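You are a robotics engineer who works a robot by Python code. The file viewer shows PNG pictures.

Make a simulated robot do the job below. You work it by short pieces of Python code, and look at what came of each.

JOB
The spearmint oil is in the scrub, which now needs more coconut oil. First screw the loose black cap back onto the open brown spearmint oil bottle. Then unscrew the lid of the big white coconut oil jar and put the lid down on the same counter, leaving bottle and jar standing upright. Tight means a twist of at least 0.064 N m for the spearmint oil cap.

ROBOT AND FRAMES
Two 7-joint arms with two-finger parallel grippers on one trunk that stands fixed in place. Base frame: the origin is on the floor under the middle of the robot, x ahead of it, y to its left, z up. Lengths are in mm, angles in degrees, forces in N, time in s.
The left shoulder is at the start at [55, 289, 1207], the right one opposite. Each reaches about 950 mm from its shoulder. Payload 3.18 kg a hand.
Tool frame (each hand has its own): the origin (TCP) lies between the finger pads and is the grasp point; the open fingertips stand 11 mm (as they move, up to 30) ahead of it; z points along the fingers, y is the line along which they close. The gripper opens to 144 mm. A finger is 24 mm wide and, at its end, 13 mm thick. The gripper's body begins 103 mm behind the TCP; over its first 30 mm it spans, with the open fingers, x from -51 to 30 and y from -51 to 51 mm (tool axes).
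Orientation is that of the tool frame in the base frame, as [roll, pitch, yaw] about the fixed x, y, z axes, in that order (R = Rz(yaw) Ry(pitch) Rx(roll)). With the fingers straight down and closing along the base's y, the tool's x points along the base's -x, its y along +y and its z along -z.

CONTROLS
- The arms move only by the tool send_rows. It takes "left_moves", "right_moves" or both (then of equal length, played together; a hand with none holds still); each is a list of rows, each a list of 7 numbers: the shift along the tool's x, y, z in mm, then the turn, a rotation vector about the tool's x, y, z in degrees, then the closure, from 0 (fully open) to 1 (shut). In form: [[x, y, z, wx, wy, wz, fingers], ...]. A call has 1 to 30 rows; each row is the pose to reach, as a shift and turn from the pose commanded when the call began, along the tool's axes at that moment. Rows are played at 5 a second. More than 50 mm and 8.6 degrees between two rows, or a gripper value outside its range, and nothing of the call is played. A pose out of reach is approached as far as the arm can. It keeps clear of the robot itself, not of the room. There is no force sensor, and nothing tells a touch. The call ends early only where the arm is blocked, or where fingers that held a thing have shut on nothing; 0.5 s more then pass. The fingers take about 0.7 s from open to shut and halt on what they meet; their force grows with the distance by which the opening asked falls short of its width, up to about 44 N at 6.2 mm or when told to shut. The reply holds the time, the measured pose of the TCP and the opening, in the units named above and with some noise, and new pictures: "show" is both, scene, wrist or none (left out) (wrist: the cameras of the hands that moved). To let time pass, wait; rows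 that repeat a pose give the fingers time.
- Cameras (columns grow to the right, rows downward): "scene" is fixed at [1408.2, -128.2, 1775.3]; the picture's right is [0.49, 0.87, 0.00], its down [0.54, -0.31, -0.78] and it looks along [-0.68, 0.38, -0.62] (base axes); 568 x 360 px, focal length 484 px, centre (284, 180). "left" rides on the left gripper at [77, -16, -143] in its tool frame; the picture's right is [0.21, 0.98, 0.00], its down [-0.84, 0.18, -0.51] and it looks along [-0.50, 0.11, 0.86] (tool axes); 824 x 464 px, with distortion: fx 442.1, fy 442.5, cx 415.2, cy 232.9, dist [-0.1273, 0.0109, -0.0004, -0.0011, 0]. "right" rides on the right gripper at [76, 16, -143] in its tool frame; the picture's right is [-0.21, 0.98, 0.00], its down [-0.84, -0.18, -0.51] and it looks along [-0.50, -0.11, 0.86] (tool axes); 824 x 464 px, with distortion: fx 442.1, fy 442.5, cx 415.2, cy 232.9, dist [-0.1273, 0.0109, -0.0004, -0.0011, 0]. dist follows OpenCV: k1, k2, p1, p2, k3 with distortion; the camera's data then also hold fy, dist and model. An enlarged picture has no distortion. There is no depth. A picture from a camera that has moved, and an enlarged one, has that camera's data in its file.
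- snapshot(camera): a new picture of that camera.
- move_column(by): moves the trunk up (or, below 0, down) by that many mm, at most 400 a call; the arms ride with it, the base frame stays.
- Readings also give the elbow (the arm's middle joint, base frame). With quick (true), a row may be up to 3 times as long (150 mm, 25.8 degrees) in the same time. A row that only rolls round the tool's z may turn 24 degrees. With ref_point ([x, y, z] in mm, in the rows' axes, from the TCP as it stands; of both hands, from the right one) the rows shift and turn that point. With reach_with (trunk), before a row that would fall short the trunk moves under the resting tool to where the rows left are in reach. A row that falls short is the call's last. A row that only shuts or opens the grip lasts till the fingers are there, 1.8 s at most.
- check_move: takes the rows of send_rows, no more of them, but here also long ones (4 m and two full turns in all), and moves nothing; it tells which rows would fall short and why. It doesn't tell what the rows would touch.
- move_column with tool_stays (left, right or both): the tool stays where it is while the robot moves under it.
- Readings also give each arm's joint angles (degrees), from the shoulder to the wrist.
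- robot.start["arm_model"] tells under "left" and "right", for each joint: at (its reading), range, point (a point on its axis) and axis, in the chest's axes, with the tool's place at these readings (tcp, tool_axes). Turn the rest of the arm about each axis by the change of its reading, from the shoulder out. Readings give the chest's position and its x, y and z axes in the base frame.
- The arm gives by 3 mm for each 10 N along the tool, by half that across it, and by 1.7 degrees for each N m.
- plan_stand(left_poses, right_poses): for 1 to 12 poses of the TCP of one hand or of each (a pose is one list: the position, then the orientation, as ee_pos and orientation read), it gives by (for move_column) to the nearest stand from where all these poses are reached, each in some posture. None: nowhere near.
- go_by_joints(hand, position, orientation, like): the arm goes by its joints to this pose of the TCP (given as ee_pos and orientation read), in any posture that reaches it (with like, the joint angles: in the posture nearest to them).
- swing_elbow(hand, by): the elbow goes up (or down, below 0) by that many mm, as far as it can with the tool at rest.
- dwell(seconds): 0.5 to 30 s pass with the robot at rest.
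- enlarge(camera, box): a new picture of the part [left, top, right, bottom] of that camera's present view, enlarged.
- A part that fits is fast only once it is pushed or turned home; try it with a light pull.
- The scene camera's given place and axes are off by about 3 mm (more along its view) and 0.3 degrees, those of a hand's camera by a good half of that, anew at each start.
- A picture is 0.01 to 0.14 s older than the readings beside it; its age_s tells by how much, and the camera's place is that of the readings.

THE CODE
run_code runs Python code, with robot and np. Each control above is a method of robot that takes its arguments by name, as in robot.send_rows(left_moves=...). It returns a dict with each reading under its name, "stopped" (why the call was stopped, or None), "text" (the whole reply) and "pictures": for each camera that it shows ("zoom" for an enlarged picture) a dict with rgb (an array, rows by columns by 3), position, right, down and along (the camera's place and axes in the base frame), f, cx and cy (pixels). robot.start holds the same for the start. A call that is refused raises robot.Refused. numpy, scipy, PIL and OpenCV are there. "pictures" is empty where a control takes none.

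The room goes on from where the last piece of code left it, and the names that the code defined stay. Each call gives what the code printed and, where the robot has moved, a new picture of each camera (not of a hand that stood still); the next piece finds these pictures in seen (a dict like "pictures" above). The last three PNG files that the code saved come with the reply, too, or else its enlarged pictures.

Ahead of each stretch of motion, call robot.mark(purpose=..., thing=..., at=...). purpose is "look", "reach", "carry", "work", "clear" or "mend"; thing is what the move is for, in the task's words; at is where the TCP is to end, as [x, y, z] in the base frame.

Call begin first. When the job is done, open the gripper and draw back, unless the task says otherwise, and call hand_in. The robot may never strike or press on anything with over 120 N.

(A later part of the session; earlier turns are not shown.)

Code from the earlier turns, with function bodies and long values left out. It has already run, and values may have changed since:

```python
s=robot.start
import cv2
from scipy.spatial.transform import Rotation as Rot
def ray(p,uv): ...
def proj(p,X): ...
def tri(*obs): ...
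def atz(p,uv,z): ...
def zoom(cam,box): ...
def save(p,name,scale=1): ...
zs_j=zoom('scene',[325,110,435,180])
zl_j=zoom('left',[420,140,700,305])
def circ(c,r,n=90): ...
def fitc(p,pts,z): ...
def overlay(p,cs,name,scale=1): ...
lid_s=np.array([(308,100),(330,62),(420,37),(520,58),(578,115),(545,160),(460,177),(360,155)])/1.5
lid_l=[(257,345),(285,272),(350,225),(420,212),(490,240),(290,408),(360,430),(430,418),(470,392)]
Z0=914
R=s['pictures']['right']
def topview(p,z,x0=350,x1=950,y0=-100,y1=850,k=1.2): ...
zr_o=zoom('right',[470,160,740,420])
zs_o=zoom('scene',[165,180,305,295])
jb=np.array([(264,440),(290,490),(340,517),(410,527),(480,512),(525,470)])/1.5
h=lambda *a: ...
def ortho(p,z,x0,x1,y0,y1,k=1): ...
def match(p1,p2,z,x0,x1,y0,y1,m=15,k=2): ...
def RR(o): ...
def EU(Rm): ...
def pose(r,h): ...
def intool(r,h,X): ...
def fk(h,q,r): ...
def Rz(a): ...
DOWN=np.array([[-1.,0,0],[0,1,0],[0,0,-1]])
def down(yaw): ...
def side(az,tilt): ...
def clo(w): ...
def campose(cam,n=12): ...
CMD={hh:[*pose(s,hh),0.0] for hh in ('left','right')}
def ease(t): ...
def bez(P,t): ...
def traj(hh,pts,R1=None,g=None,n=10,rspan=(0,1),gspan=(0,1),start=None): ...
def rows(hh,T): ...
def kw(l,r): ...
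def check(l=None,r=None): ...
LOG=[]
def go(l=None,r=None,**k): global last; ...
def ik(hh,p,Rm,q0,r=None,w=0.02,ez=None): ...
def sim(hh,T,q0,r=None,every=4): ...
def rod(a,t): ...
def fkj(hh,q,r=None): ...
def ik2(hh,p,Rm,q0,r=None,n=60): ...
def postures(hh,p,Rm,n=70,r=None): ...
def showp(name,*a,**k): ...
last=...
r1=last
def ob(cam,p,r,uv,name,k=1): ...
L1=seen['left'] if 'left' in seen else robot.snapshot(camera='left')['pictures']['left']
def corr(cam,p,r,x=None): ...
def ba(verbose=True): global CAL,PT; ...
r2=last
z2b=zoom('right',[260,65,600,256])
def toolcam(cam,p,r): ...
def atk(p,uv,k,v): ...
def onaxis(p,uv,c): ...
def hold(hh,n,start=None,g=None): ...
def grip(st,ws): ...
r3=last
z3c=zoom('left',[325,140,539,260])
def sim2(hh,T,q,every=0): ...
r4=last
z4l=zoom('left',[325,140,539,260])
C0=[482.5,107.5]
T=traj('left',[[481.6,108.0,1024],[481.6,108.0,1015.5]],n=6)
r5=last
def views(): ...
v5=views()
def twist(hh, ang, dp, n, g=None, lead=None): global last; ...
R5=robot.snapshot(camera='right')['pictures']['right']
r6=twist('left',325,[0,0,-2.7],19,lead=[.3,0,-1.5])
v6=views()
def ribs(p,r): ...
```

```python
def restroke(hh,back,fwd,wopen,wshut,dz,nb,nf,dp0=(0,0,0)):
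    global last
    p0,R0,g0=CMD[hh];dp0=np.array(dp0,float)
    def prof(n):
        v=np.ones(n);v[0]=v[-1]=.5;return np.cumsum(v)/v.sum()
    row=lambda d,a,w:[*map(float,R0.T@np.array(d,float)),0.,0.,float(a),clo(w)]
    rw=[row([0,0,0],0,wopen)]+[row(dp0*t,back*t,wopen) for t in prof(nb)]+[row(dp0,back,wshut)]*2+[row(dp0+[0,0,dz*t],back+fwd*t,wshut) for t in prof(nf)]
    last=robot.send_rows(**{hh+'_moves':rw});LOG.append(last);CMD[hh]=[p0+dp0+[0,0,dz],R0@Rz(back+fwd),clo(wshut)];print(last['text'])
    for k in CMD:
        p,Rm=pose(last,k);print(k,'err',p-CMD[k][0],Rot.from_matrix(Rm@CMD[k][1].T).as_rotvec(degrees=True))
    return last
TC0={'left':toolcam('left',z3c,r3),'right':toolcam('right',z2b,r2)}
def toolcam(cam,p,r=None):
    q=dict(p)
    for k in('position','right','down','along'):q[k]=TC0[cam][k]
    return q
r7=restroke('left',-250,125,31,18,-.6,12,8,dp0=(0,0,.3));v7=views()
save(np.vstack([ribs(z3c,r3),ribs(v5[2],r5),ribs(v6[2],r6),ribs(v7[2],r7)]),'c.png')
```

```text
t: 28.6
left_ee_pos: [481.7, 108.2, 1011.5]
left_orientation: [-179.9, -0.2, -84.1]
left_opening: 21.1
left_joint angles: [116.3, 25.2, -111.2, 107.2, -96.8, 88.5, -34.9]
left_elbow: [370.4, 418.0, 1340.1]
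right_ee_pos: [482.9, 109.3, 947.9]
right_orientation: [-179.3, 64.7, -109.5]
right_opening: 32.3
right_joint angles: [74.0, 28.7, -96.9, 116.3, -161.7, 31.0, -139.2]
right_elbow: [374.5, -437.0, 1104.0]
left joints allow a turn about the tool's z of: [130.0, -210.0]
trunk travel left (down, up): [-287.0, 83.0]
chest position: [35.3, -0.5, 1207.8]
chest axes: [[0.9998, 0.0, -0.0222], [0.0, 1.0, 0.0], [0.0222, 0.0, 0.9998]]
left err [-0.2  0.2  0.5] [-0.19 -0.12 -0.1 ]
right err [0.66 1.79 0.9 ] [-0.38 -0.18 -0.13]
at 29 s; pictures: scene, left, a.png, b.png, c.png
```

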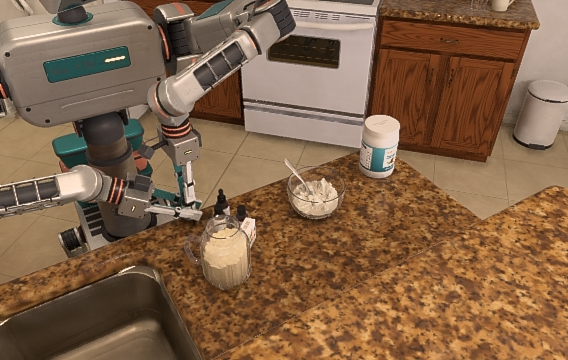

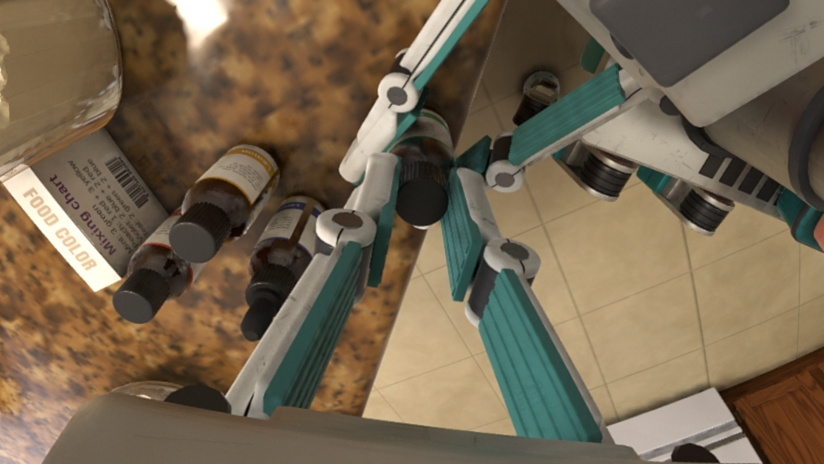

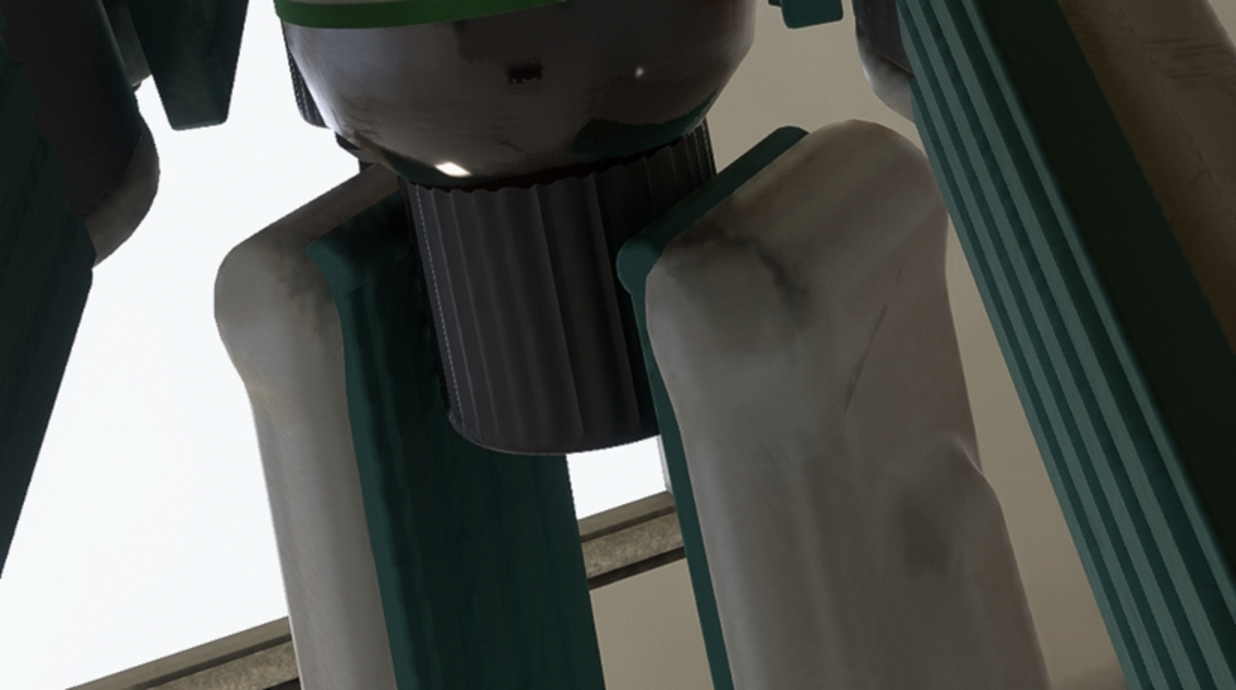

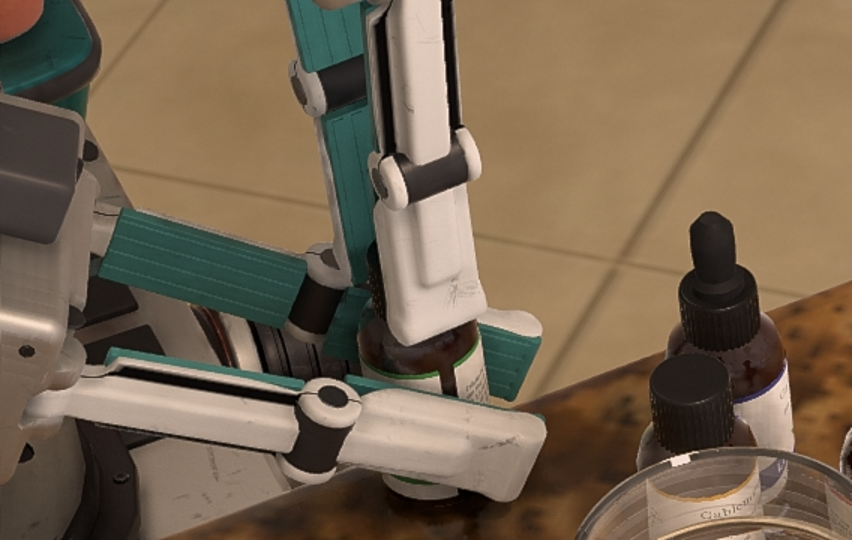

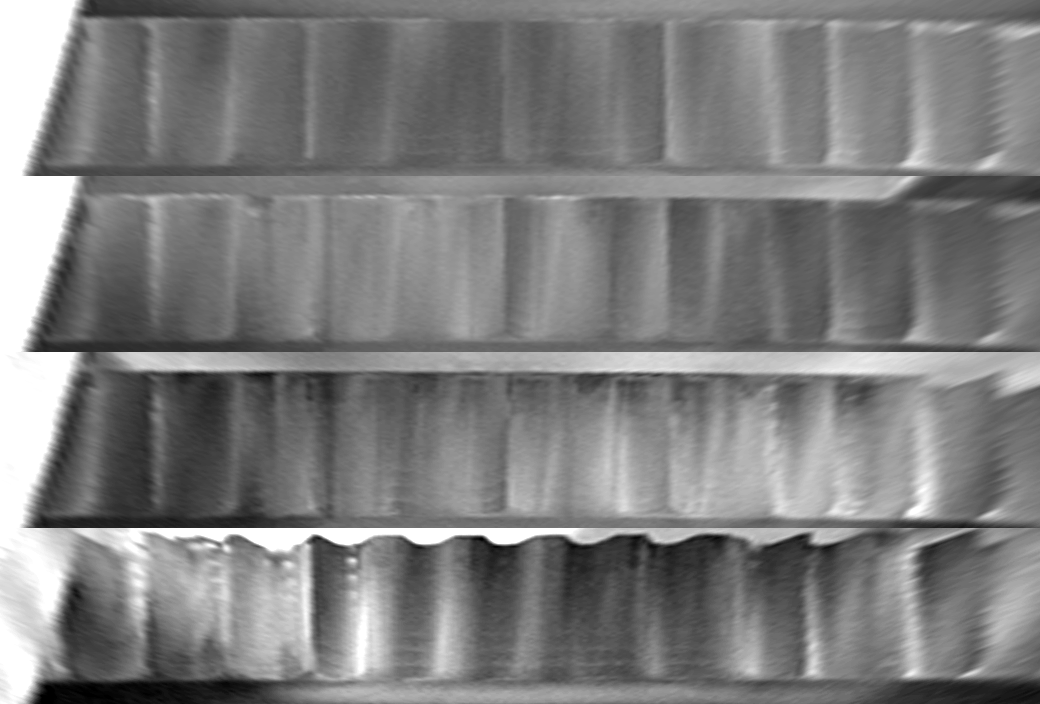

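```python
r8=twist('left',118,[0,0,-.6],9);v8=views()
save(np.vstack([ribs(v6[2],r6),ribs(v7[2],r7),ribs(v8[2],r8)]),'c.png')
```

```text
t: 31.0
left_ee_pos: [480.9, 108.0, 1011.4]
left_orientation: [179.8, 0.2, 158.3]
left_opening: 21.3
left_joint angles: [118.3, 24.2, -113.9, 107.2, -94.2, 85.8, -152.1]
left_elbow: [366.6, 412.2, 1354.8]
right_ee_pos: [483.2, 109.1, 947.9]
right_orientation: [-179.7, 64.7, -110.0]
right_opening: 32.3
right_joint angles: [73.7, 28.8, -96.9, 116.1, -161.7, 30.7, -139.1]
right_elbow: [374.6, -434.9, 1100.5]
left joints allow a turn about the tool's z of: [20.0, -360.0]
trunk travel left (down, up): [-287.0, 83.0]
chest position: [34.1, 0.2, 1209.0]
chest axes: [[0.9998, 0.0, -0.0208], [0.0, 1.0, -0.0001], [0.0208, 0.0001, 0.9998]]
left err [-1.  0.  1.] [ 0.11 -0.26  0.3 ]
right err [0.96 1.59 0.9 ] [-0.33 -0.02 -0.27]
at 31 s; pictures: scene, left, a.png, b.png, c.png
```

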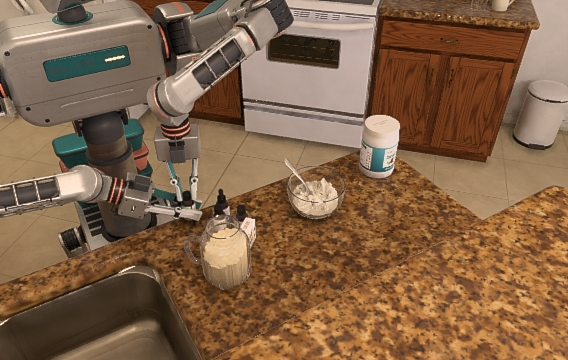

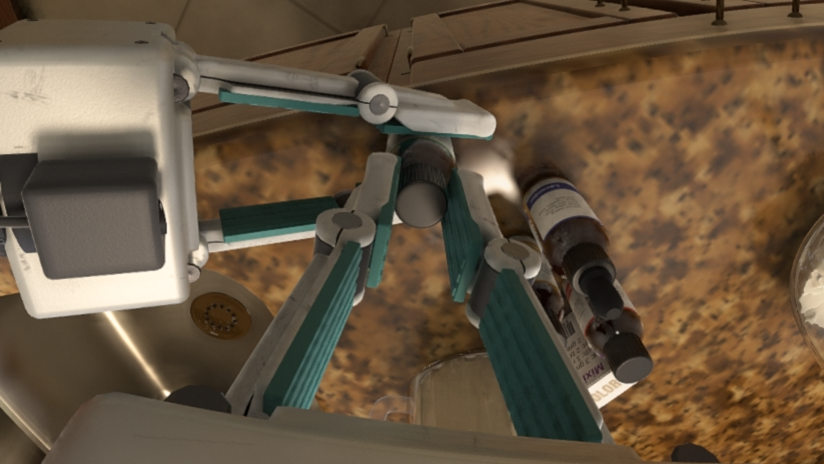

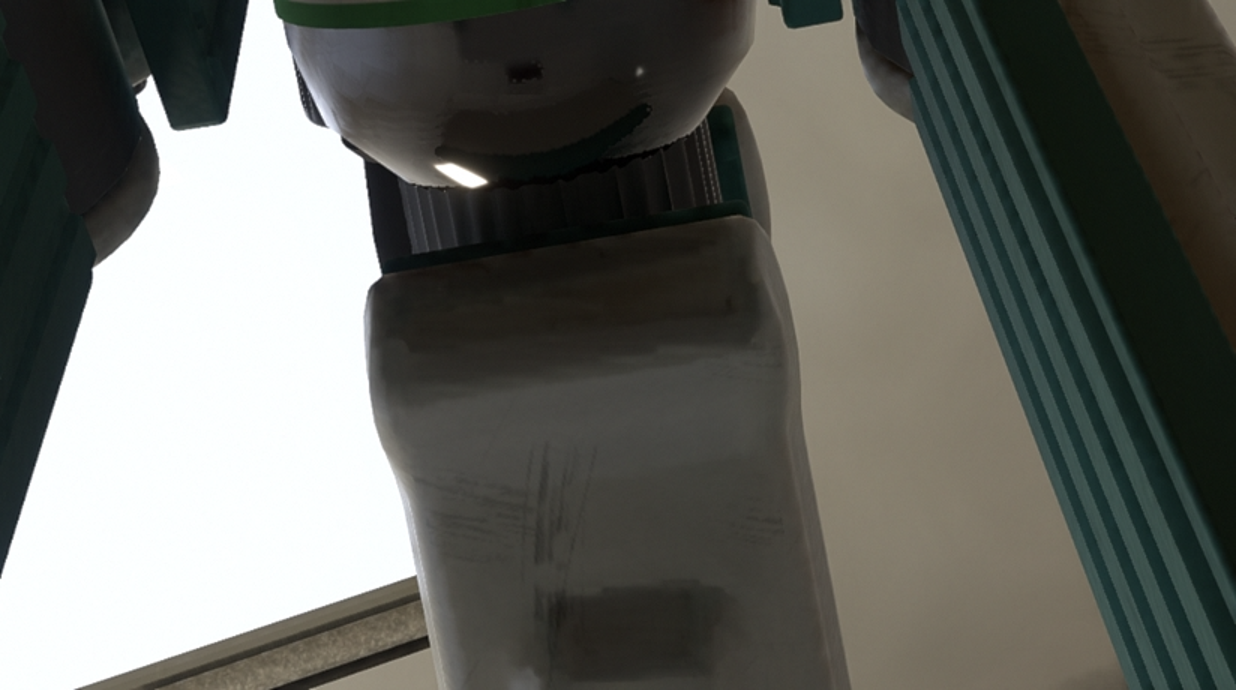

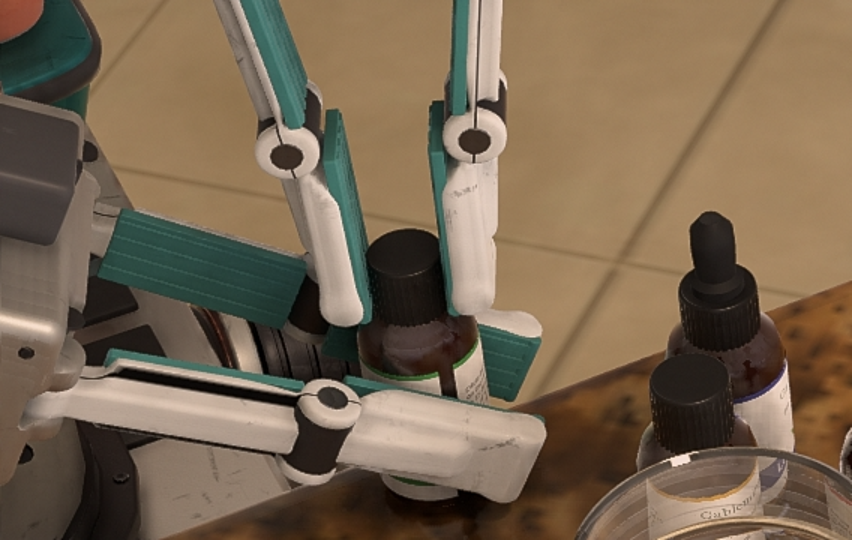

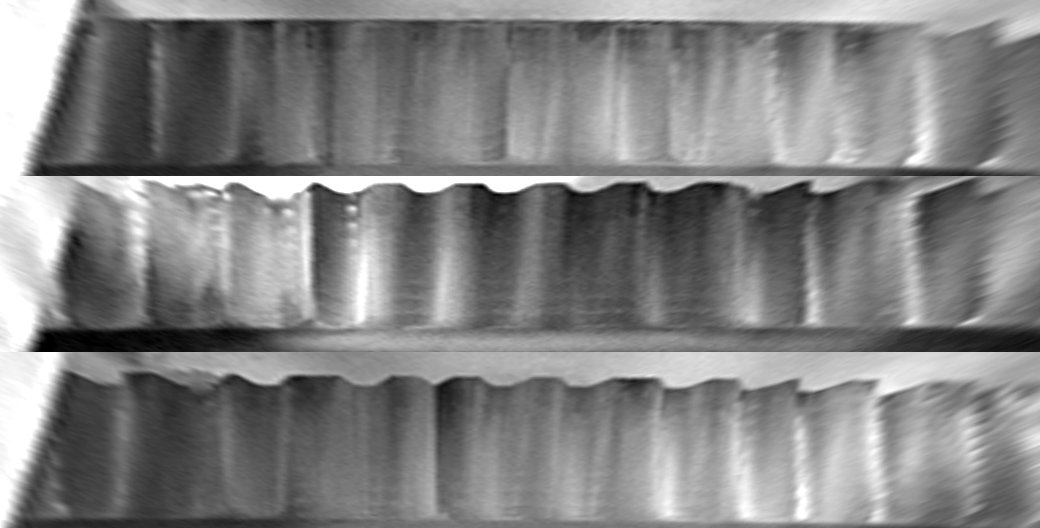

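```python
def crop(p,b,k=4,gam=.5):
    im=(255*(p['rgb'][b[1]:b[3],b[0]:b[2]]/255.)**gam).astype(np.uint8);return cv2.resize(im,None,fx=k,fy=k,interpolation=cv2.INTER_CUBIC)
b=(250,70,500,150)
save(np.vstack([crop(v[0],b) for v in (v6,v7,v8)]),'a.png')
R8=robot.snapshot(camera='right')['pictures']['right']
save(np.hstack([crop(P,(330,100,500,330),3,.8) for P in (R5,R8)]),'b.png')
print(onaxis(corr('scene',v8[1],r8),np.array((404,251.5))/1.5,C0))
```

```text
(np.float64(0.0), np.float64(997.3))
at 31 s; pictures: a.png, b.png
```

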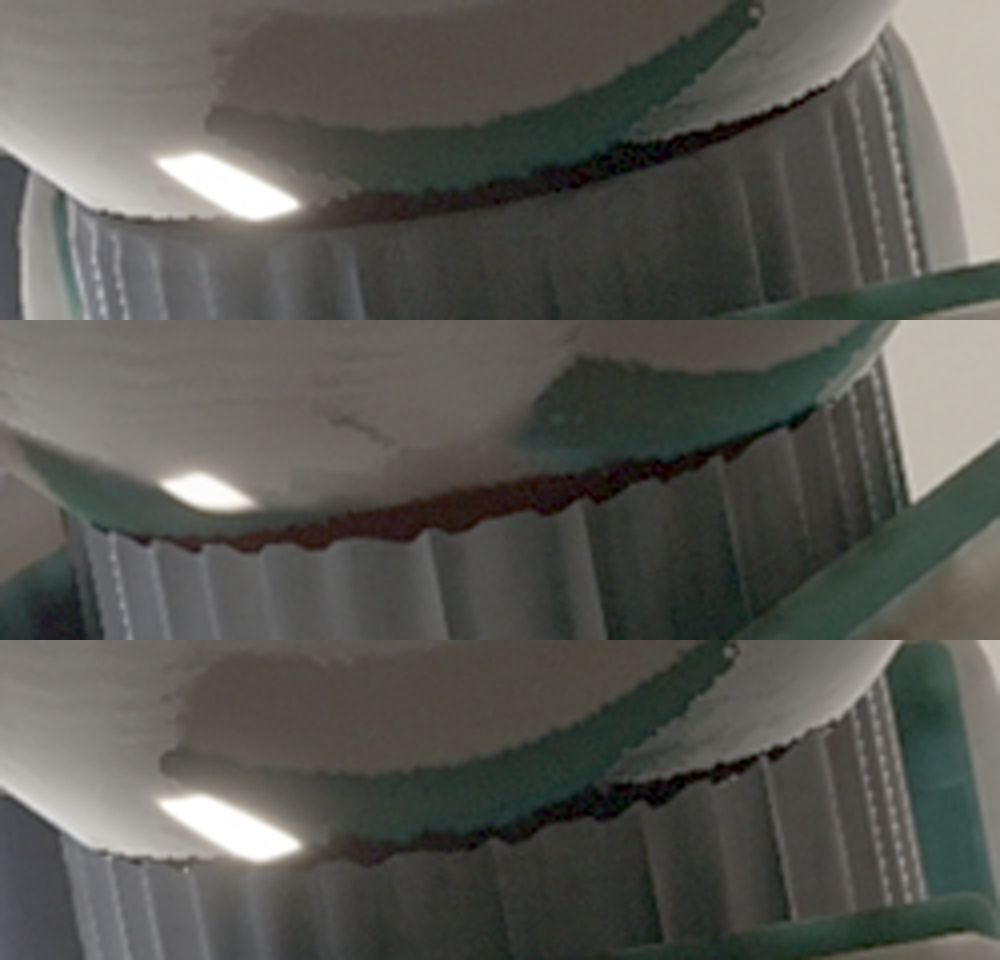

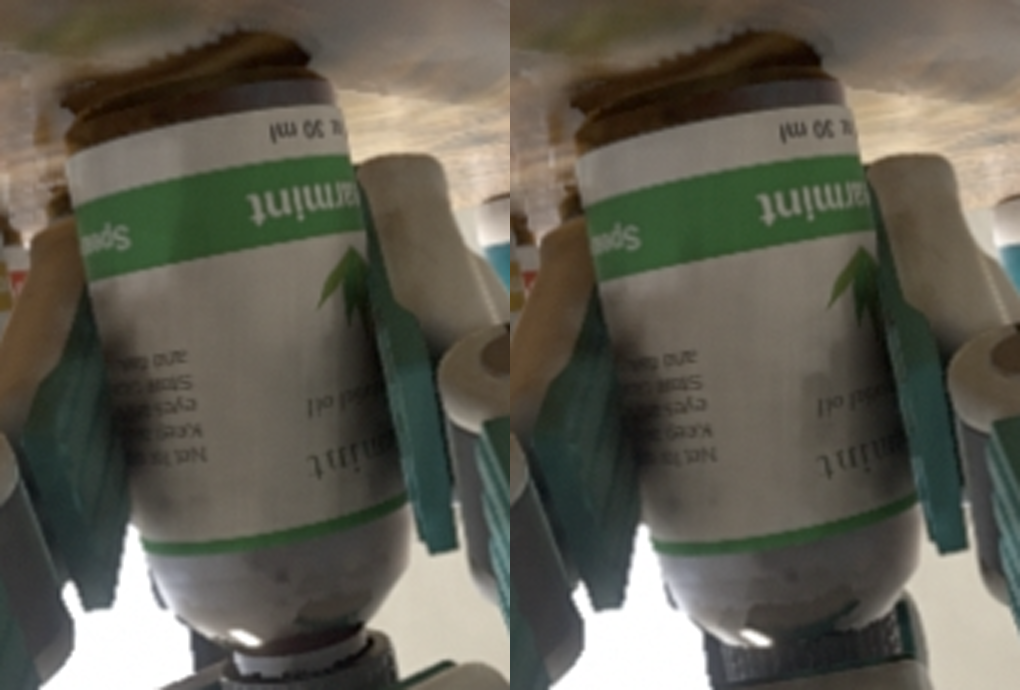

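```python
r9=twist('left',15,[0,0,0],3);v9=views()
save(np.vstack([crop(v[0],b) for v in (v7,v8,v9)]),'a.png')
save(np.hstack([crop(v[2],(255,65,485,355),2,.6) for v in (v7,v8,v9)]),'b.png')
save(np.vstack([ribs(v7[2],r7),ribs(v8[2],r8),ribs(v9[2],r9)]),'c.png')
```

```text
t: 32.5
left_ee_pos: [480.8, 107.8, 1011.3]
left_orientation: [-179.9, 0.2, 143.5]
left_opening: 21.0
left_joint angles: [118.3, 24.2, -114.0, 107.2, -94.0, 85.6, -166.9]
left_elbow: [366.6, 412.2, 1354.8]
right_ee_pos: [483.2, 108.6, 947.9]
right_orientation: [-179.8, 64.8, -110.2]
right_opening: 32.3
right_joint angles: [73.5, 28.9, -96.8, 116.2, -162.0, 30.9, -139.0]
right_elbow: [371.5, -436.8, 1102.5]
left joints allow a turn about the tool's z of: [0.0, -340.0]
trunk travel left (down, up): [-287.0, 83.0]
chest position: [34.1, 0.1, 1209.0]
chest axes: [[0.9998, 0.0, -0.0208], [0.0, 1.0, 0.0], [0.0208, 0.0, 0.9998]]
left err [-1.1 -0.2  0.9] [-0.2 -0.1  0.5]
right err [0.96 1.09 0.9 ] [-0.22 -0.01 -0.38]
at 33 s; pictures: scene, left, a.png, b.png, c.png
```

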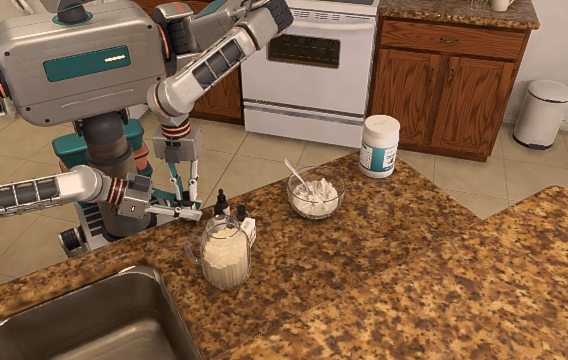

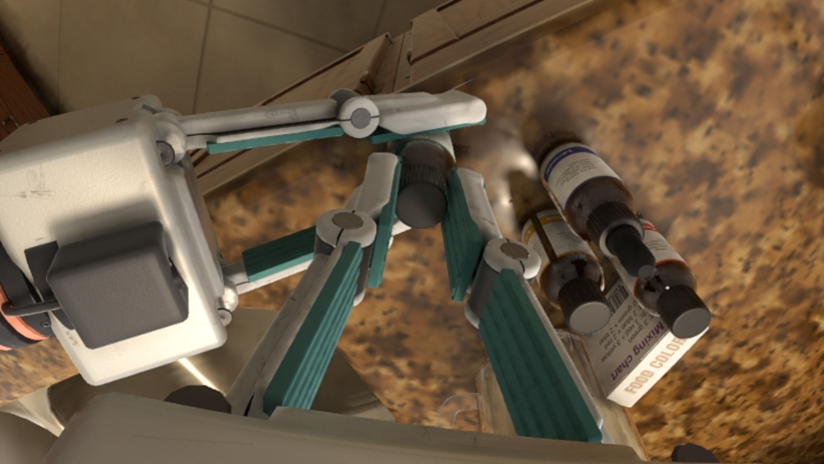

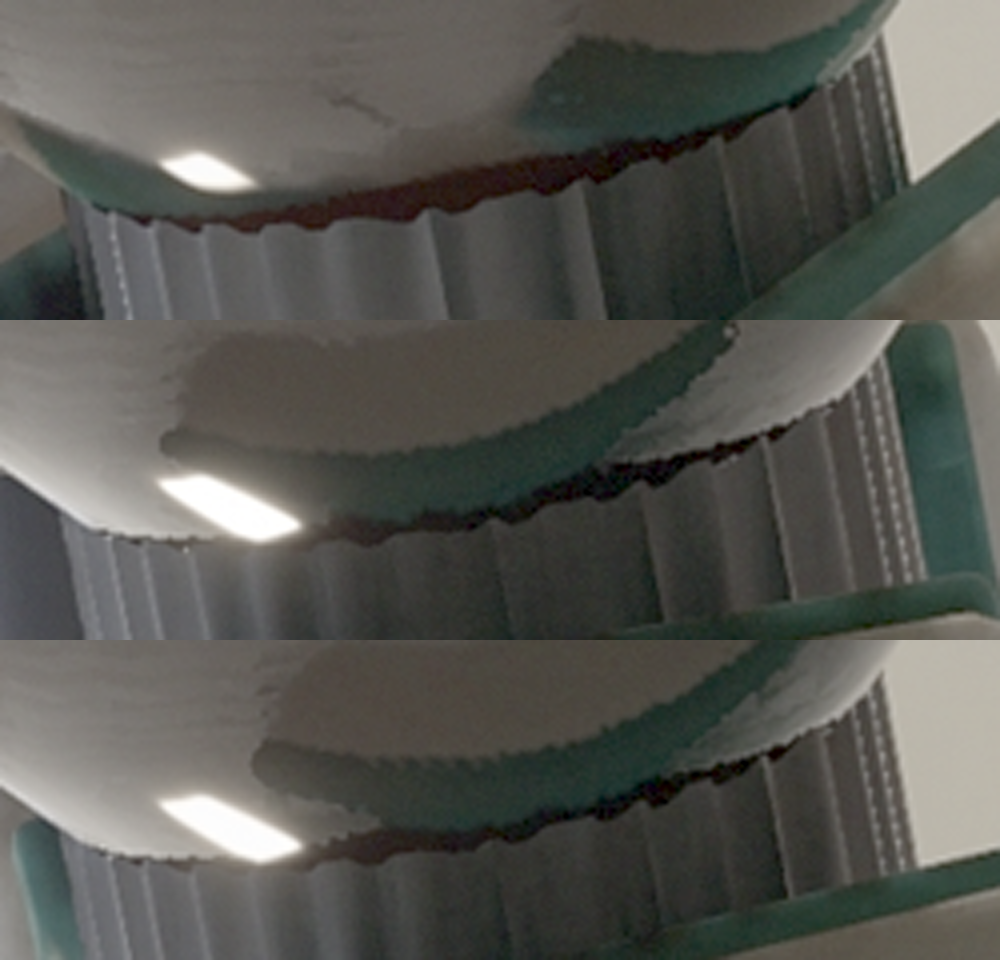

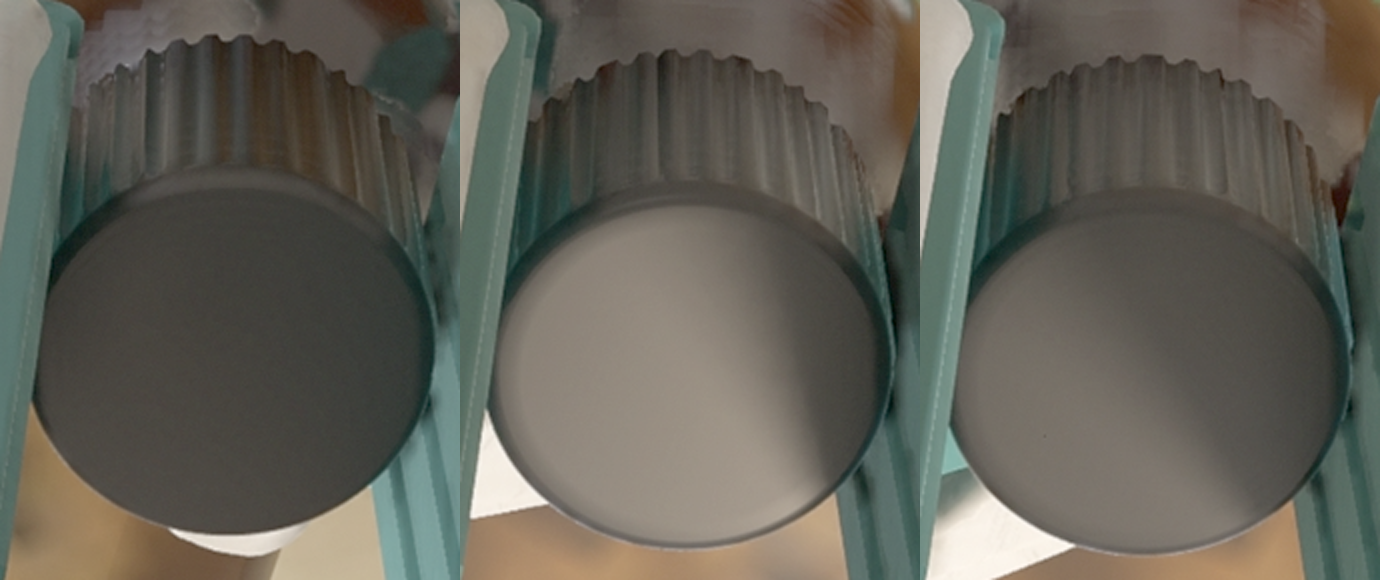

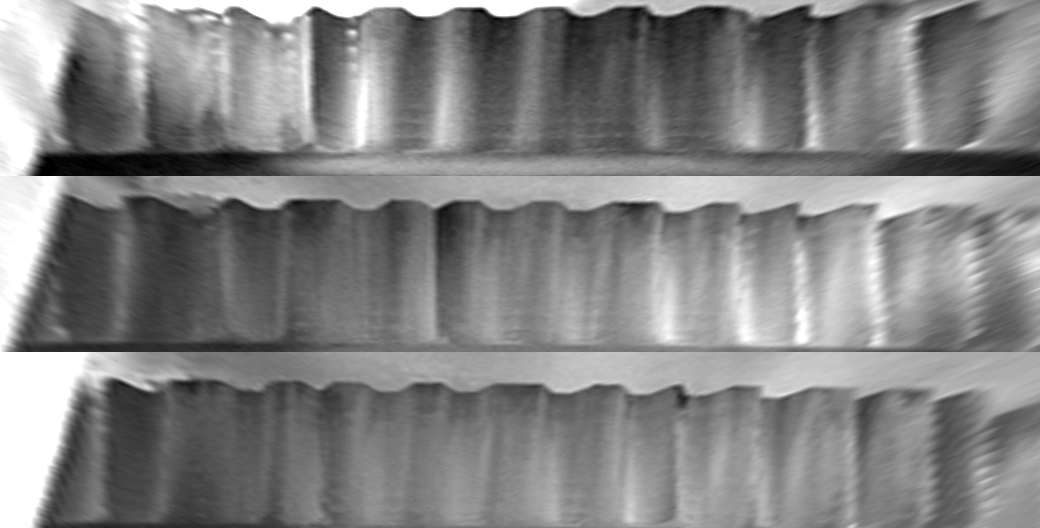

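```python
sj=corr('scene',zs_j,s);lj=corr('left',zl_j,s)
for z in (1066,1068,1070): print(z,fitc(sj,lid_s,z),fitc(lj,lid_l,z))
print('base',fitc(sj,jb,Z0+5))
JAR=np.array([549.8,655,914.])
for uv in ((308,100),(578,120),(290,190),(573,215),(284,240),(264,420),(535,440)):print(uv,onaxis(sj,np.array(uv)/1.5,JAR))
overlay(sj,[((*JAR[:2],z),r) for z,r in ((1068,47),(1048,47),(1030,50),(1010,50),(934,50),(920,49))],'a.png',2)
Lp=robot.snapshot(camera='left')['pictures']['left']
topview(corr('right',R,s),Z0,430,780,-150,250,2).save('b.png')
topview(corr('left',L1,r1),Z0,430,780,-150,250,2).save('c.png')
print('handle',tri((corr('scene',zs_o,s),h(262,360)),(corr('right',zr_o,s),(213,305))))
```

```text
1066 (array([546.84, 658.1 ,  46.9 ]), np.float64(0.6452284337630658)) (array([551.36, 656.92,  47.07]), np.float64(0.844826662277228))
1068 (array([549.28, 655.87,  46.76]), np.float64(0.643400982792933)) (array([550.22, 655.87,  46.8 ]), np.float64(0.8399908633152435))
1070 (array([551.71, 653.64,  46.63]), np.float64(0.6415735314606508)) (array([549.07, 654.82,  46.53]), np.float64(0.835155064500519))
base (array([552.31, 653.05,  48.98]), np.float64(1.1554440201350715))
(308, 100) (np.float64(46.7), np.float64(1064.2))
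(578, 120) (np.float64(-47.6), np.float64(1069.3))
(290, 190) (np.float64(49.3), np.float64(1025.6))
(573, 215) (np.float64(-51.5), np.float64(1029.9))
(284, 240) (np.float64(49.3), np.float64(1003.7))
(264, 420) (np.float64(48.8), np.float64(921.3))
(535, 440) (np.float64(-52.0), np.float64(929.0))
handle (array([ 651.52,   45.18, 1019.37]), [1.92, 1.92])
at 33 s; pictures: a.png, b.png, c.png
```

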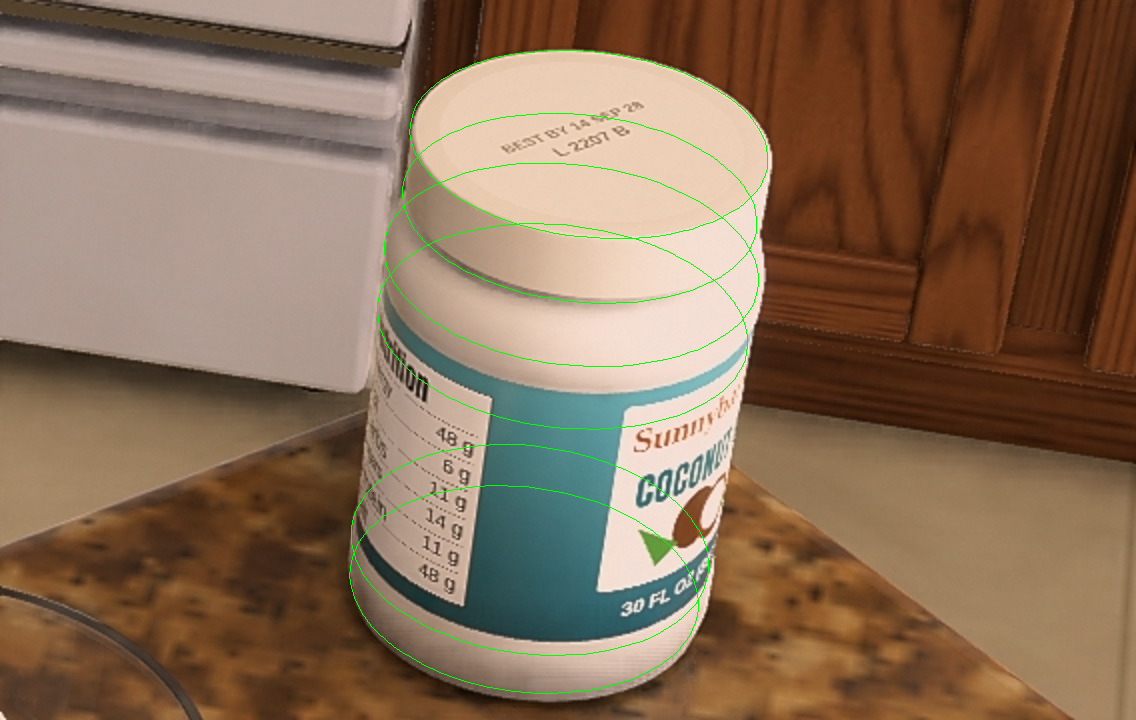

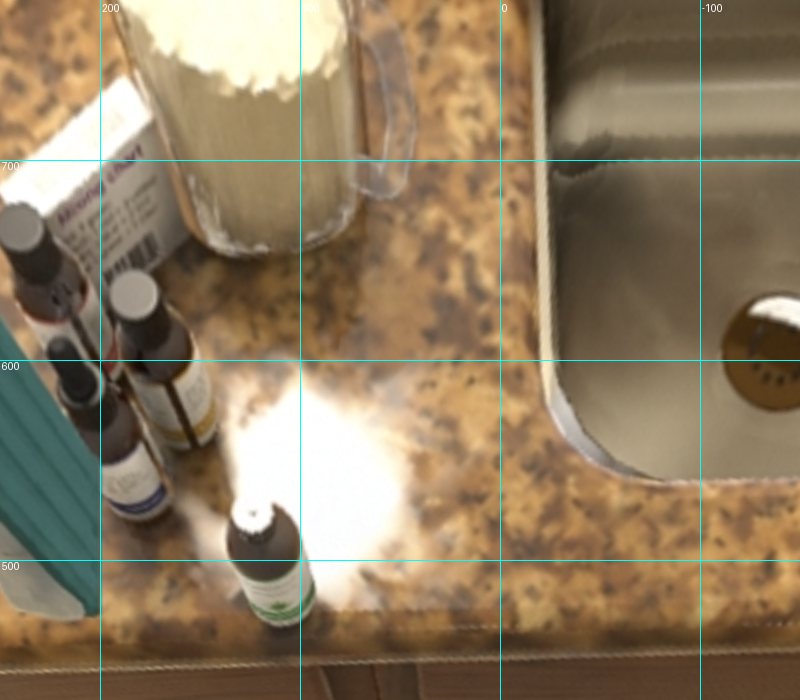

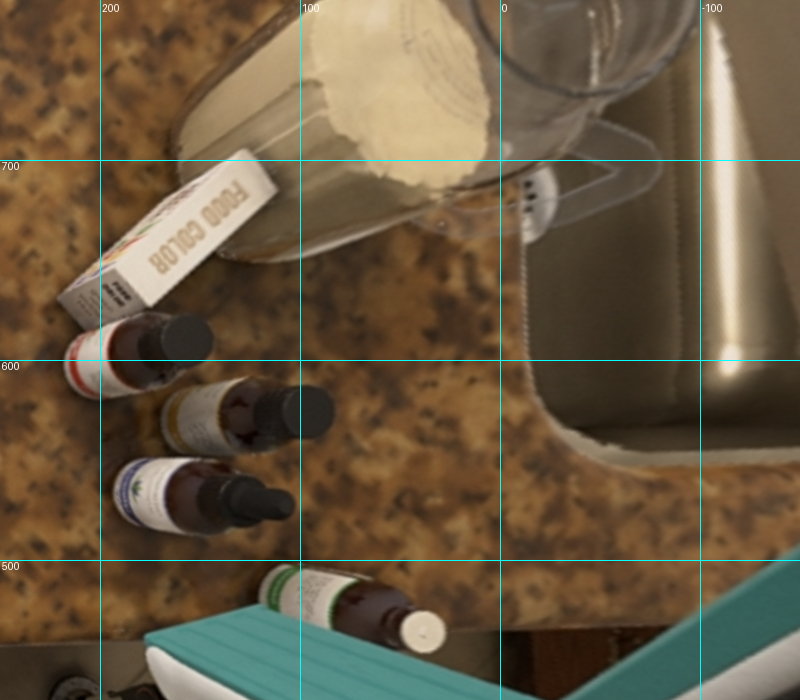

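```python
def APR(a): return Rz(a[0])@Rot.from_euler('y',-a[1],degrees=True).as_matrix()@DOWN@Rz(a[2])
def trap(n,k=3):
    v=np.minimum(1,np.minimum(np.arange(1,n+1),np.arange(n,0,-1))/(k+1));return np.cumsum(v)/v.sum()
def ptraj(P,A,W,n,k=3,ka=None):
    u=trap(n,k);ua=trap(n,k if ka is None else ka)
    return [[bez(P,t),APR(bez(A,ta)),clo(np.interp((i+1)/n,np.linspace(0,1,len(W)),W))] for i,(t,ta) in enumerate(zip(u,ua))]
def rows(hh,T):
    p0,R0,_=CMD[hh];out=[];pv=np.zeros(3)
    for p,Rm,g in T:
        w=Rot.from_matrix(R0.T@Rm).as_rotvec(degrees=True);a=np.linalg.norm(w)
        if a>1e-6:
            w2=w*(a-360)/a
            if np.linalg.norm(w2-pv)<np.linalg.norm(w-pv):w=w2
        pv=w;out.append([*map(float,R0.T@(p-p0)),*map(float,w),float(g)])
    return out
def steps(T): return round(max(np.linalg.norm(a[0]-b[0]) for a,b in zip(T,T[1:])),1),round(max(np.degrees(Rot.from_matrix(a[1].T@b[1]).magnitude()) for a,b in zip(T,T[1:])),1)
print(EU(CMD['left'][1]),EU(APR([0,0,37])),CMD['left'][0],EU(CMD['right'][1]),EU(APR([70,65,0])))
pL=CMD['left'][0];pR=CMD['right'][0];H=np.array([425.,140,1106])
for az in (-10,0,10):
    RJ=APR([az,85,-180]);GJ=JAR+[0,0,71]+RJ[:,2]*4;preJ=GJ-RJ[:,2]*115
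    A=ptraj([pL,pL+[0,0,50],pL+[-10,15,80]],[[0,0,37],[0,0,0]],[34,34],7,2)
    B=ptraj([A[-1][0],[470,250,1130],[440,480,1090],preJ-RJ[:,2]*40,preJ],[[0,0,0],[az,85,-180]],[34,135],30)
    C=ptraj([preJ,GJ],[[az,85,-180]],[135,135],5)
    D=ptraj([GJ,GJ+[0,0,110],[440,560,1120],[430,300,1110],H],[[az,85,-180],[az,85,-180],[-50,85,-180],[-85,85,-180],[-85,85,-180]],[90,90],26)
    print('az',az,steps(B),steps(D));print(sim2('left',A+B+C+D,last['left_joint angles'],every=4))
    T=(A+B+C+D)[2::3];print(robot.check_move(**kw(T,None))['text'])
```

```text
[-180.    0.  143.] [180.   0. 143.] [ 481.9  108.  1010.4] [-180.   65. -110.] [-180.   65. -110.]
az -10 (np.float64(28.0), np.float64(7.3)) (np.float64(33.4), np.float64(4.9))
   0 [ 482.  108. 1017.] [ 119.   24. -114.  107.  -94.   86. -166.] 0.0 [ 364.  412. 1357.]
   4 [ 476.  118. 1078.] [ 125.   26. -111.  106.  -90.   93. -144.] 0.0 [ 344.  423. 1387.]
   8 [ 472.  138. 1094.] [ 128.   30. -112.  110.  -91.   93. -132.] 0.0 [ 327.  443. 1396.]
   12 [ 466.  222. 1104.] [ 134.   45. -115.  124. -102.   90. -106.] 0.0 [ 264.  528. 1388.]
   16 [ 456.  327. 1098.] [ 141.   69. -122.  137. -118.   91.  -87.] 0.0 [ 165.  620. 1315.]
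   20 [ 443.  436. 1078.] [ 144.  102. -124.  142. -134.   93.  -86.] 0.0 [  38.  650. 1158.]
   24 [ 432.  537. 1050.] [ 146.  129. -121.  135. -132.   84.  -89.] 0.0 [ -52.  589. 1029.]
   28 [ 426.  618. 1021.] [ 154.  144. -120.  122. -121.   77.  -90.] 0.0 [-60. 525. 955.]
   32 [ 430.  667. 1000.] [ 163.  151. -119.  108. -110.   77.  -87.] 0.0 [-27. 488. 913.]
   36 [441. 674. 995.] [ 169.  155. -119.  102. -105.   77.  -80.] 0.0 [  1. 469. 895.]
   40 [541. 657. 986.] [ 180.  153. -131.   96. -112.   70.  -77.] 0.0 [ 70. 475. 895.]
   44 [ 551.  652. 1011.] [ 182.  151. -133.   97. -113.   70.  -73.] 0.0 [ 79. 486. 902.]
   48 [ 526.  619. 1063.] [ 180.  145. -131.  100. -107.   80.  -74.] 0.0 [ 67. 517. 924.]
   52 [ 489.  547. 1093.] [ 178.  141. -132.  102.  -98.   92.  -79.] 0.0 [ 58. 537. 941.]
   56 [ 457.  442. 1107.] [ 179.  139. -140.  108.  -91.  100.  -82.] 0.0 [ 66. 541. 944.]
   60 [ 436.  314. 1110.] [ 185.  142. -154.  117.  -90.  100.  -79.] 0.0 [ 99. 524. 933.]
   64 [ 427.  184. 1107.] [ 193.  148. -172.  124.  -95.   93.  -71.] 0.0 [146. 483. 913.]
(array([ 195.,  152., -178.,  126.,  -99.,   90.,  -67.]), np.float64(0.0), array([160., 462., 905.]))
every row is in reach
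az 0 (np.float64(27.0), np.float64(7.4)) (np.float64(33.4), np.float64(5.6))
   0 [ 482.  108. 1017.] [ 119.   24. -114.  107.  -94.   86. -166.] 0.0 [ 364.  412. 1357.]
   4 [ 476.  118. 1078.] [ 125.   26. -111.  106.  -90.   93. -144.] 0.0 [ 344.  423. 1387.]
   8 [ 472.  138. 1094.] [ 128.   30. -112.  110.  -91.   93. -131.] 0.0 [ 327.  443. 1396.]
   12 [ 466.  222. 1104.] [ 134.   45. -115.  124. -102.   90. -104.] 0.0 [ 265.  526. 1389.]
   16 [ 456.  325. 1098.] [ 141.   68. -122.  138. -119.   92.  -83.] 0.0 [ 171.  616. 1322.]
   20 [ 443.  430. 1078.] [ 145.   99. -125.  144. -138.   95.  -78.] 0.0 [  50.  652. 1172.]
   24 [ 431.  525. 1050.] [ 146.  128. -123.  141. -141.   85.  -78.] 0.0 [ -50.  592. 1033.]
   28 [ 424.  601. 1021.] [ 153.  147. -122.  130. -132.   75.  -77.] 0.0 [-69. 508. 944.]
   32 [ 428.  646. 1000.] [ 163.  159. -120.  119. -121.   70.  -74.] 0.0 [-34. 447. 891.]
   36 [439. 655. 995.] [ 169.  164. -119.  114. -116.   69.  -69.] 0.0 [ -0. 417. 871.]
   40 [541. 655. 986.] [ 181.  160. -131.  104. -124.   63.  -66.] 0.0 [ 74. 434. 874.]
   44 [ 551.  653. 1011.] [ 183.  158. -132.  105. -125.   65.  -63.] 0.0 [ 84. 449. 882.]
   48 [ 526.  620. 1063.] [ 180.  150. -130.  107. -116.   76.  -66.] 0.0 [ 68. 491. 905.]
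   52 [ 489.  548. 1093.] [ 178.  144. -130.  106. -102.   90.  -75.] 0.0 [ 57. 522. 928.]
   56 [ 457.  442. 1107.] [ 179.  141. -138.  110.  -94.  100.  -81.] 0.0 [ 66. 533. 937.]
   60 [ 436.  314. 1110.] [ 185.  143. -153.  117.  -91.  101.  -79.] 0.0 [100. 519. 929.]
   64 [ 427.  184. 1107.] [ 193.  150. -171.  124.  -96.   95.  -71.] 0.0 [148. 477. 910.]
(array([ 195.,  153., -177.,  126., -101.,   92.,  -67.]), np.float64(0.0), array([161., 456., 902.]))
every row is in reach
az 10 (np.float64(26.1), np.float64(7.7)) (np.float64(33.4), np.float64(6.3))
   0 [ 482.  108. 1017.] [ 119.   24. -114.  107.  -94.   86. -166.] 0.0 [ 364.  412. 1357.]
   4 [ 476.  118. 1078.] [ 125.   26. -111.  106.  -90.   93. -144.] 0.0 [ 344.  423. 1387.]
   8 [ 472.  138. 1094.] [ 128.   30. -112.  110.  -91.   93. -131.] 0.0 [ 327.  443. 1396.]
   12 [ 466.  222. 1104.] [ 135.   45. -115.  124. -102.   91. -102.] 0.0 [ 266.  524. 1390.]
   16 [ 456.  322. 1098.] [ 141.   66. -122.  138. -120.   92.  -79.] 0.0 [ 178.  610. 1330.]
   20 [ 443.  423. 1078.] [ 145.   95. -127.  146. -141.   97.  -69.] 0.0 [  64.  653. 1191.]
   24 [ 432.  513. 1050.] [ 145.  125. -126.  145. -150.   88.  -65.] 0.0 [ -43.  602. 1047.]
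   28 [ 426.  584. 1021.] [ 152.  148. -126.  138. -146.   73.  -61.] 0.0 [-76. 503. 942.]
   32 [ 430.  626. 1000.] [ 162.  164. -124.  128. -136.   63.  -58.] 0.0 [-44. 416. 881.]
   36 [441. 636. 995.] [ 168.  171. -123.  124. -129.   59.  -55.] 0.0 [ -7. 373. 859.]
   40 [541. 653. 986.] [ 181.  166. -133.  111. -137.   55.  -53.] 0.0 [ 74. 401. 862.]
   44 [ 551.  653. 1011.] [ 183.  163. -133.  111. -139.   58.  -51.] 0.0 [ 85. 419. 869.]
   48 [ 526.  620. 1063.] [ 179.  153. -130.  113. -123.   69.  -56.] 0.0 [ 60. 473. 893.]
   52 [ 489.  548. 1093.] [ 175.  146. -129.  111. -104.   85.  -70.] 0.0 [ 45. 514. 921.]
   56 [ 457.  442. 1107.] [ 177.  141. -137.  112.  -93.   97.  -79.] 0.0 [ 56. 533. 937.]
   60 [ 436.  314. 1110.] [ 184.  142. -154.  118.  -89.   99.  -79.] 0.0 [ 94. 525. 933.]
   64 [ 427.  184. 1107.] [ 193.  148. -172.  124.  -94.   93.  -71.] 0.0 [145. 486. 915.]
(array([ 195.,  151., -178.,  126.,  -99.,   89.,  -67.]), np.float64(0.0), array([160., 466., 907.]))
left hand would fall short: row 7, 8, 9 (row 7: joint 4 at its end (1 is at the shoulder); short by 26.0 mm and 8.0 degrees; another posture of the arm reaches the last pose; with reach_with the robot looks for a place from which the rows are in reach)
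at 33 s; pictures: scene
```

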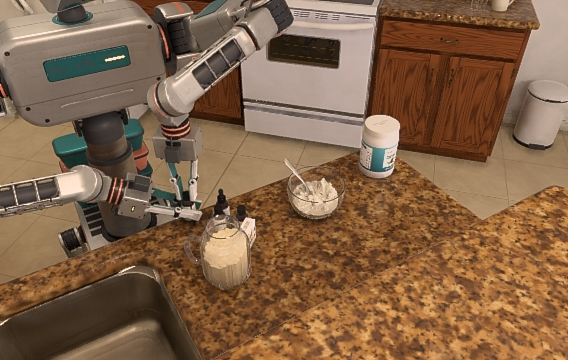

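```python
JAR=np.array([550.,655.8,914.])
az=0;RJ=APR([az,85,-180]);GJ=JAR+[0,0,71]+RJ[:,2]*4;preJ=GJ-RJ[:,2]*115
C=ptraj([preJ,GJ],[[az,85,-180]],[135,135],5)
D=ptraj([GJ,GJ+[0,0,110],[440,560,1120],[430,300,1110],H],[[az,85,-180],[az,85,-180],[-50,85,-180],[-85,85,-180],[-85,85,-180]],[90,90],26)
for a0,mid in ((-80,[[400,180,1100],[400,420,1020]]),(-100,[[400,180,1100],[400,420,1020]]),(-80,[[370,130,1060],[400,380,960]])):
    A=ptraj([pL,pL+[0,0,50],pL+[-10,8,70]],[[a0,0,37+a0],[a0,0,20+a0],[a0,12,a0]],[34,34],7,2)
    B=ptraj([A[-1][0],*mid,preJ-RJ[:,2]*40,preJ],[[a0,12,a0],[a0,85,-130],[a0*.6,85,-180],[az,85,-180]],[34,135],26)
    print('a0',a0,steps(A),steps(B));print(sim2('left',A+B+C+D,last['left_joint angles'],every=4))
    T=(A+B+C+D)[2::3];o=robot.check_move(**kw(T,None));print(o['text'],o.keys())
```

```text
a0 -80 (np.float64(16.5), np.float64(8.3)) (np.float64(33.2), np.float64(10.6))
   0 [ 482.  108. 1017.] [ 119.   24. -114.  107.  -94.   86. -166.] 0.0 [ 364.  412. 1357.]
   4 [ 476.  113. 1071.] [ 122.   32. -109.  110.  -90.   86. -141.] 0.0 [ 339.  454. 1366.]
   8 [ 463.  125. 1082.] [ 120.   43. -105.  117.  -89.   78. -127.] 0.0 [ 311.  513. 1338.]
   12 [ 430.  201. 1077.] [ 108.   76. -101.  131.  -77.   57. -116.] 0.0 [ 167.  635. 1236.]
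   16 [ 412.  317. 1056.] [ 100.  102. -107.  127.  -48.   51. -133.] 0.0 [  11.  651. 1193.]
   20 [ 406.  447. 1031.] [ 101.  113. -117.  114.  -30.   58. -142.] 0.0 [ -61.  634. 1175.]
   24 [ 411.  563. 1010.] [ 103.  119. -123.  104.  -17.   56. -137.] 0.0 [ -91.  620. 1160.]
   28 [425. 640. 998.] [ 109.  124. -127.  105.   -3.   36. -129.] 0.0 [-117.  603. 1135.]
   32 [439. 656. 995.] [ 118.  131. -131.  114.    6.   11. -127.] 0.0 [-131.  580. 1090.]
   36 [541. 656. 986.] [ 140.  121. -148.  104.    8.    4. -126.] 0.0 [ -39.  610. 1062.]
   40 [ 551.  653. 1011.] [ 137.  117. -145.  105.   10.    4. -124.] 0.0 [ -30.  621. 1084.]
   44 [ 526.  620. 1063.] [ 110.  111. -121.  107.    6.   20. -119.] 0.0 [ -44.  637. 1159.]
   48 [ 490.  548. 1093.] [  96.  110. -108.  106.   -8.   43. -115.] 0.0 [ -43.  641. 1191.]
   52 [ 457.  442. 1107.] [  93.  105. -104.  110.  -18.   59. -117.] 0.0 [ -13.  648. 1198.]
   56 [ 436.  314. 1110.] [  93.   95. -105.  117.  -19.   60. -117.] 0.0 [  53.  654. 1201.]
   60 [ 427.  184. 1107.] [  92.   80. -105.  124.  -13.   46. -114.] 0.0 [ 146.  642. 1202.]
(array([  91.,   75., -104.,  126.,   -9.,   38., -114.]), np.float64(0.0), array([ 180.,  632., 1201.]))
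every row is in reach dict_keys(['stopped', 'text', 'every row is in reach', 'pictures'])
a0 -100 (np.float64(16.5), np.float64(8.3)) (np.float64(33.2), np.float64(9.4))
   0 [ 482.  108. 1017.] [ 119.   24. -114.  107.  -93.   86. -166.] 0.0 [ 364.  412. 1357.]
   4 [ 476.  113. 1071.] [ 121.   31. -109.  108.  -88.   88. -144.] 0.0 [ 343.  451. 1363.]
   8 [ 463.  125. 1082.] [ 118.   41. -105.  112.  -83.   83. -136.] 0.0 [ 320.  504. 1335.]
   12 [ 430.  201. 1077.] [ 106.   70. -100.  120.  -66.   70. -136.] 0.0 [ 206.  619. 1242.]
   16 [ 412.  317. 1056.] [  96.   92. -104.  115.  -46.   71. -147.] 0.0 [  74.  653. 1203.]
   20 [ 406.  447. 1031.] [  92.  104. -111.  104.  -31.   76. -152.] 0.0 [  -3.  649. 1197.]
   24 [ 411.  563. 1010.] [  92.  110. -118.   96.  -14.   70. -147.] 0.0 [ -46.  640. 1193.]
   28 [425. 640. 998.] [  97.  119. -123.  102.    9.   44. -142.] 0.0 [ -94.  621. 1176.]
   32 [439. 656. 995.] [ 115.  129. -131.  114.   25.   13. -145.] 0.0 [-129.  588. 1107.]
   36 [541. 656. 986.] [ 139.  120. -148.  104.   29.    5. -146.] 0.0 [ -38.  614. 1069.]
   40 [ 551.  653. 1011.] [ 136.  116. -145.  105.   31.    4. -144.] 0.0 [ -30.  624. 1090.]
   44 [ 526.  620. 1063.] [  99.  110. -115.  107.   22.   21. -133.] 0.0 [ -38.  641. 1183.]
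   48 [ 490.  548. 1093.] [  82.  109.  -99.  106.    1.   44. -124.] 0.0 [ -36.  643. 1217.]
   52 [ 457.  442. 1107.] [  79.  105.  -94.  110.  -12.   60. -122.] 0.0 [  -7.  649. 1220.]
   56 [ 436.  314. 1110.] [  79.   95.  -91.  117.  -18.   60. -118.] 0.0 [  55.  654. 1208.]
   60 [ 427.  184. 1107.] [  79.   80.  -91.  124.  -17.   46. -111.] 0.0 [ 143.  642. 1189.]
(array([  79.,   75.,  -91.,  126.,  -16.,   38., -107.]), np.float64(0.0), array([ 175.,  632., 1182.]))
every row is in reach dict_keys(['stopped', 'text', 'every row is in reach', 'pictures'])
a0 -80 (np.float64(16.5), np.float64(8.3)) (np.float64(34.8), np.float64(10.6))
   0 [ 482.  108. 1017.] [ 119.   24. -114.  107.  -94.   86. -166.] 0.0 [ 364.  412. 1357.]
   4 [ 476.  113. 1071.] [ 122.   32. -109.  110.  -90.   86. -141.] 0.0 [ 339.  454. 1366.]
   8 [ 459.  119. 1077.] [ 119.   42. -105.  118.  -89.   77. -125.] 0.0 [ 315.  510. 1337.]
   12 [ 418.  175. 1052.] [ 105.   74. -102.  135.  -83.   51. -108.] 0.0 [ 182.  630. 1232.]
   16 [ 401.  286. 1022.] [  94.  100. -109.  132.  -46.   40. -135.] 0.0 [  23.  652. 1197.]
   20 [ 400.  422. 1000.] [  96.  112. -120.  117.  -23.   52. -149.] 0.0 [ -54.  637. 1183.]
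   24 [409. 550. 992.] [  99.  117. -125.  105.  -10.   54. -144.] 0.0 [ -85.  624. 1171.]
   28 [425. 638. 994.] [ 105.  123. -127.  105.    5.   36. -137.] 0.0 [-112.  609. 1150.]
   32 [439. 656. 995.] [ 117.  130. -131.  114.   16.   12. -136.] 0.0 [-130.  584. 1098.]
   36 [541. 656. 986.] [ 139.  120. -148.  104.   19.    4. -136.] 0.0 [ -38.  612. 1065.]
   40 [ 551.  653. 1011.] [ 137.  116. -145.  105.   20.    4. -134.] 0.0 [ -30.  623. 1086.]
   44 [ 526.  620. 1063.] [ 104.  110. -118.  107.   15.   20. -127.] 0.0 [ -41.  639. 1171.]
   48 [ 490.  548. 1093.] [  89.  110. -103.  106.   -3.   44. -120.] 0.0 [ -39.  642. 1205.]
   52 [ 457.  442. 1107.] [  86.  105.  -99.  110.  -15.   59. -120.] 0.0 [ -10.  648. 1210.]
   56 [ 436.  314. 1110.] [  85.   95.  -97.  117.  -18.   60. -117.] 0.0 [  54.  654. 1205.]
   60 [ 427.  184. 1107.] [  85.   80.  -97.  124.  -16.   46. -112.] 0.0 [ 145.  642. 1195.]
(array([  85.,   75.,  -97.,  126.,  -13.,   38., -110.]), np.float64(0.0), array([ 177.,  632., 1191.]))
every row is in reach dict_keys(['stopped', 'text', 'every row is in reach', 'pictures'])
at 33 s; pictures: scene
```

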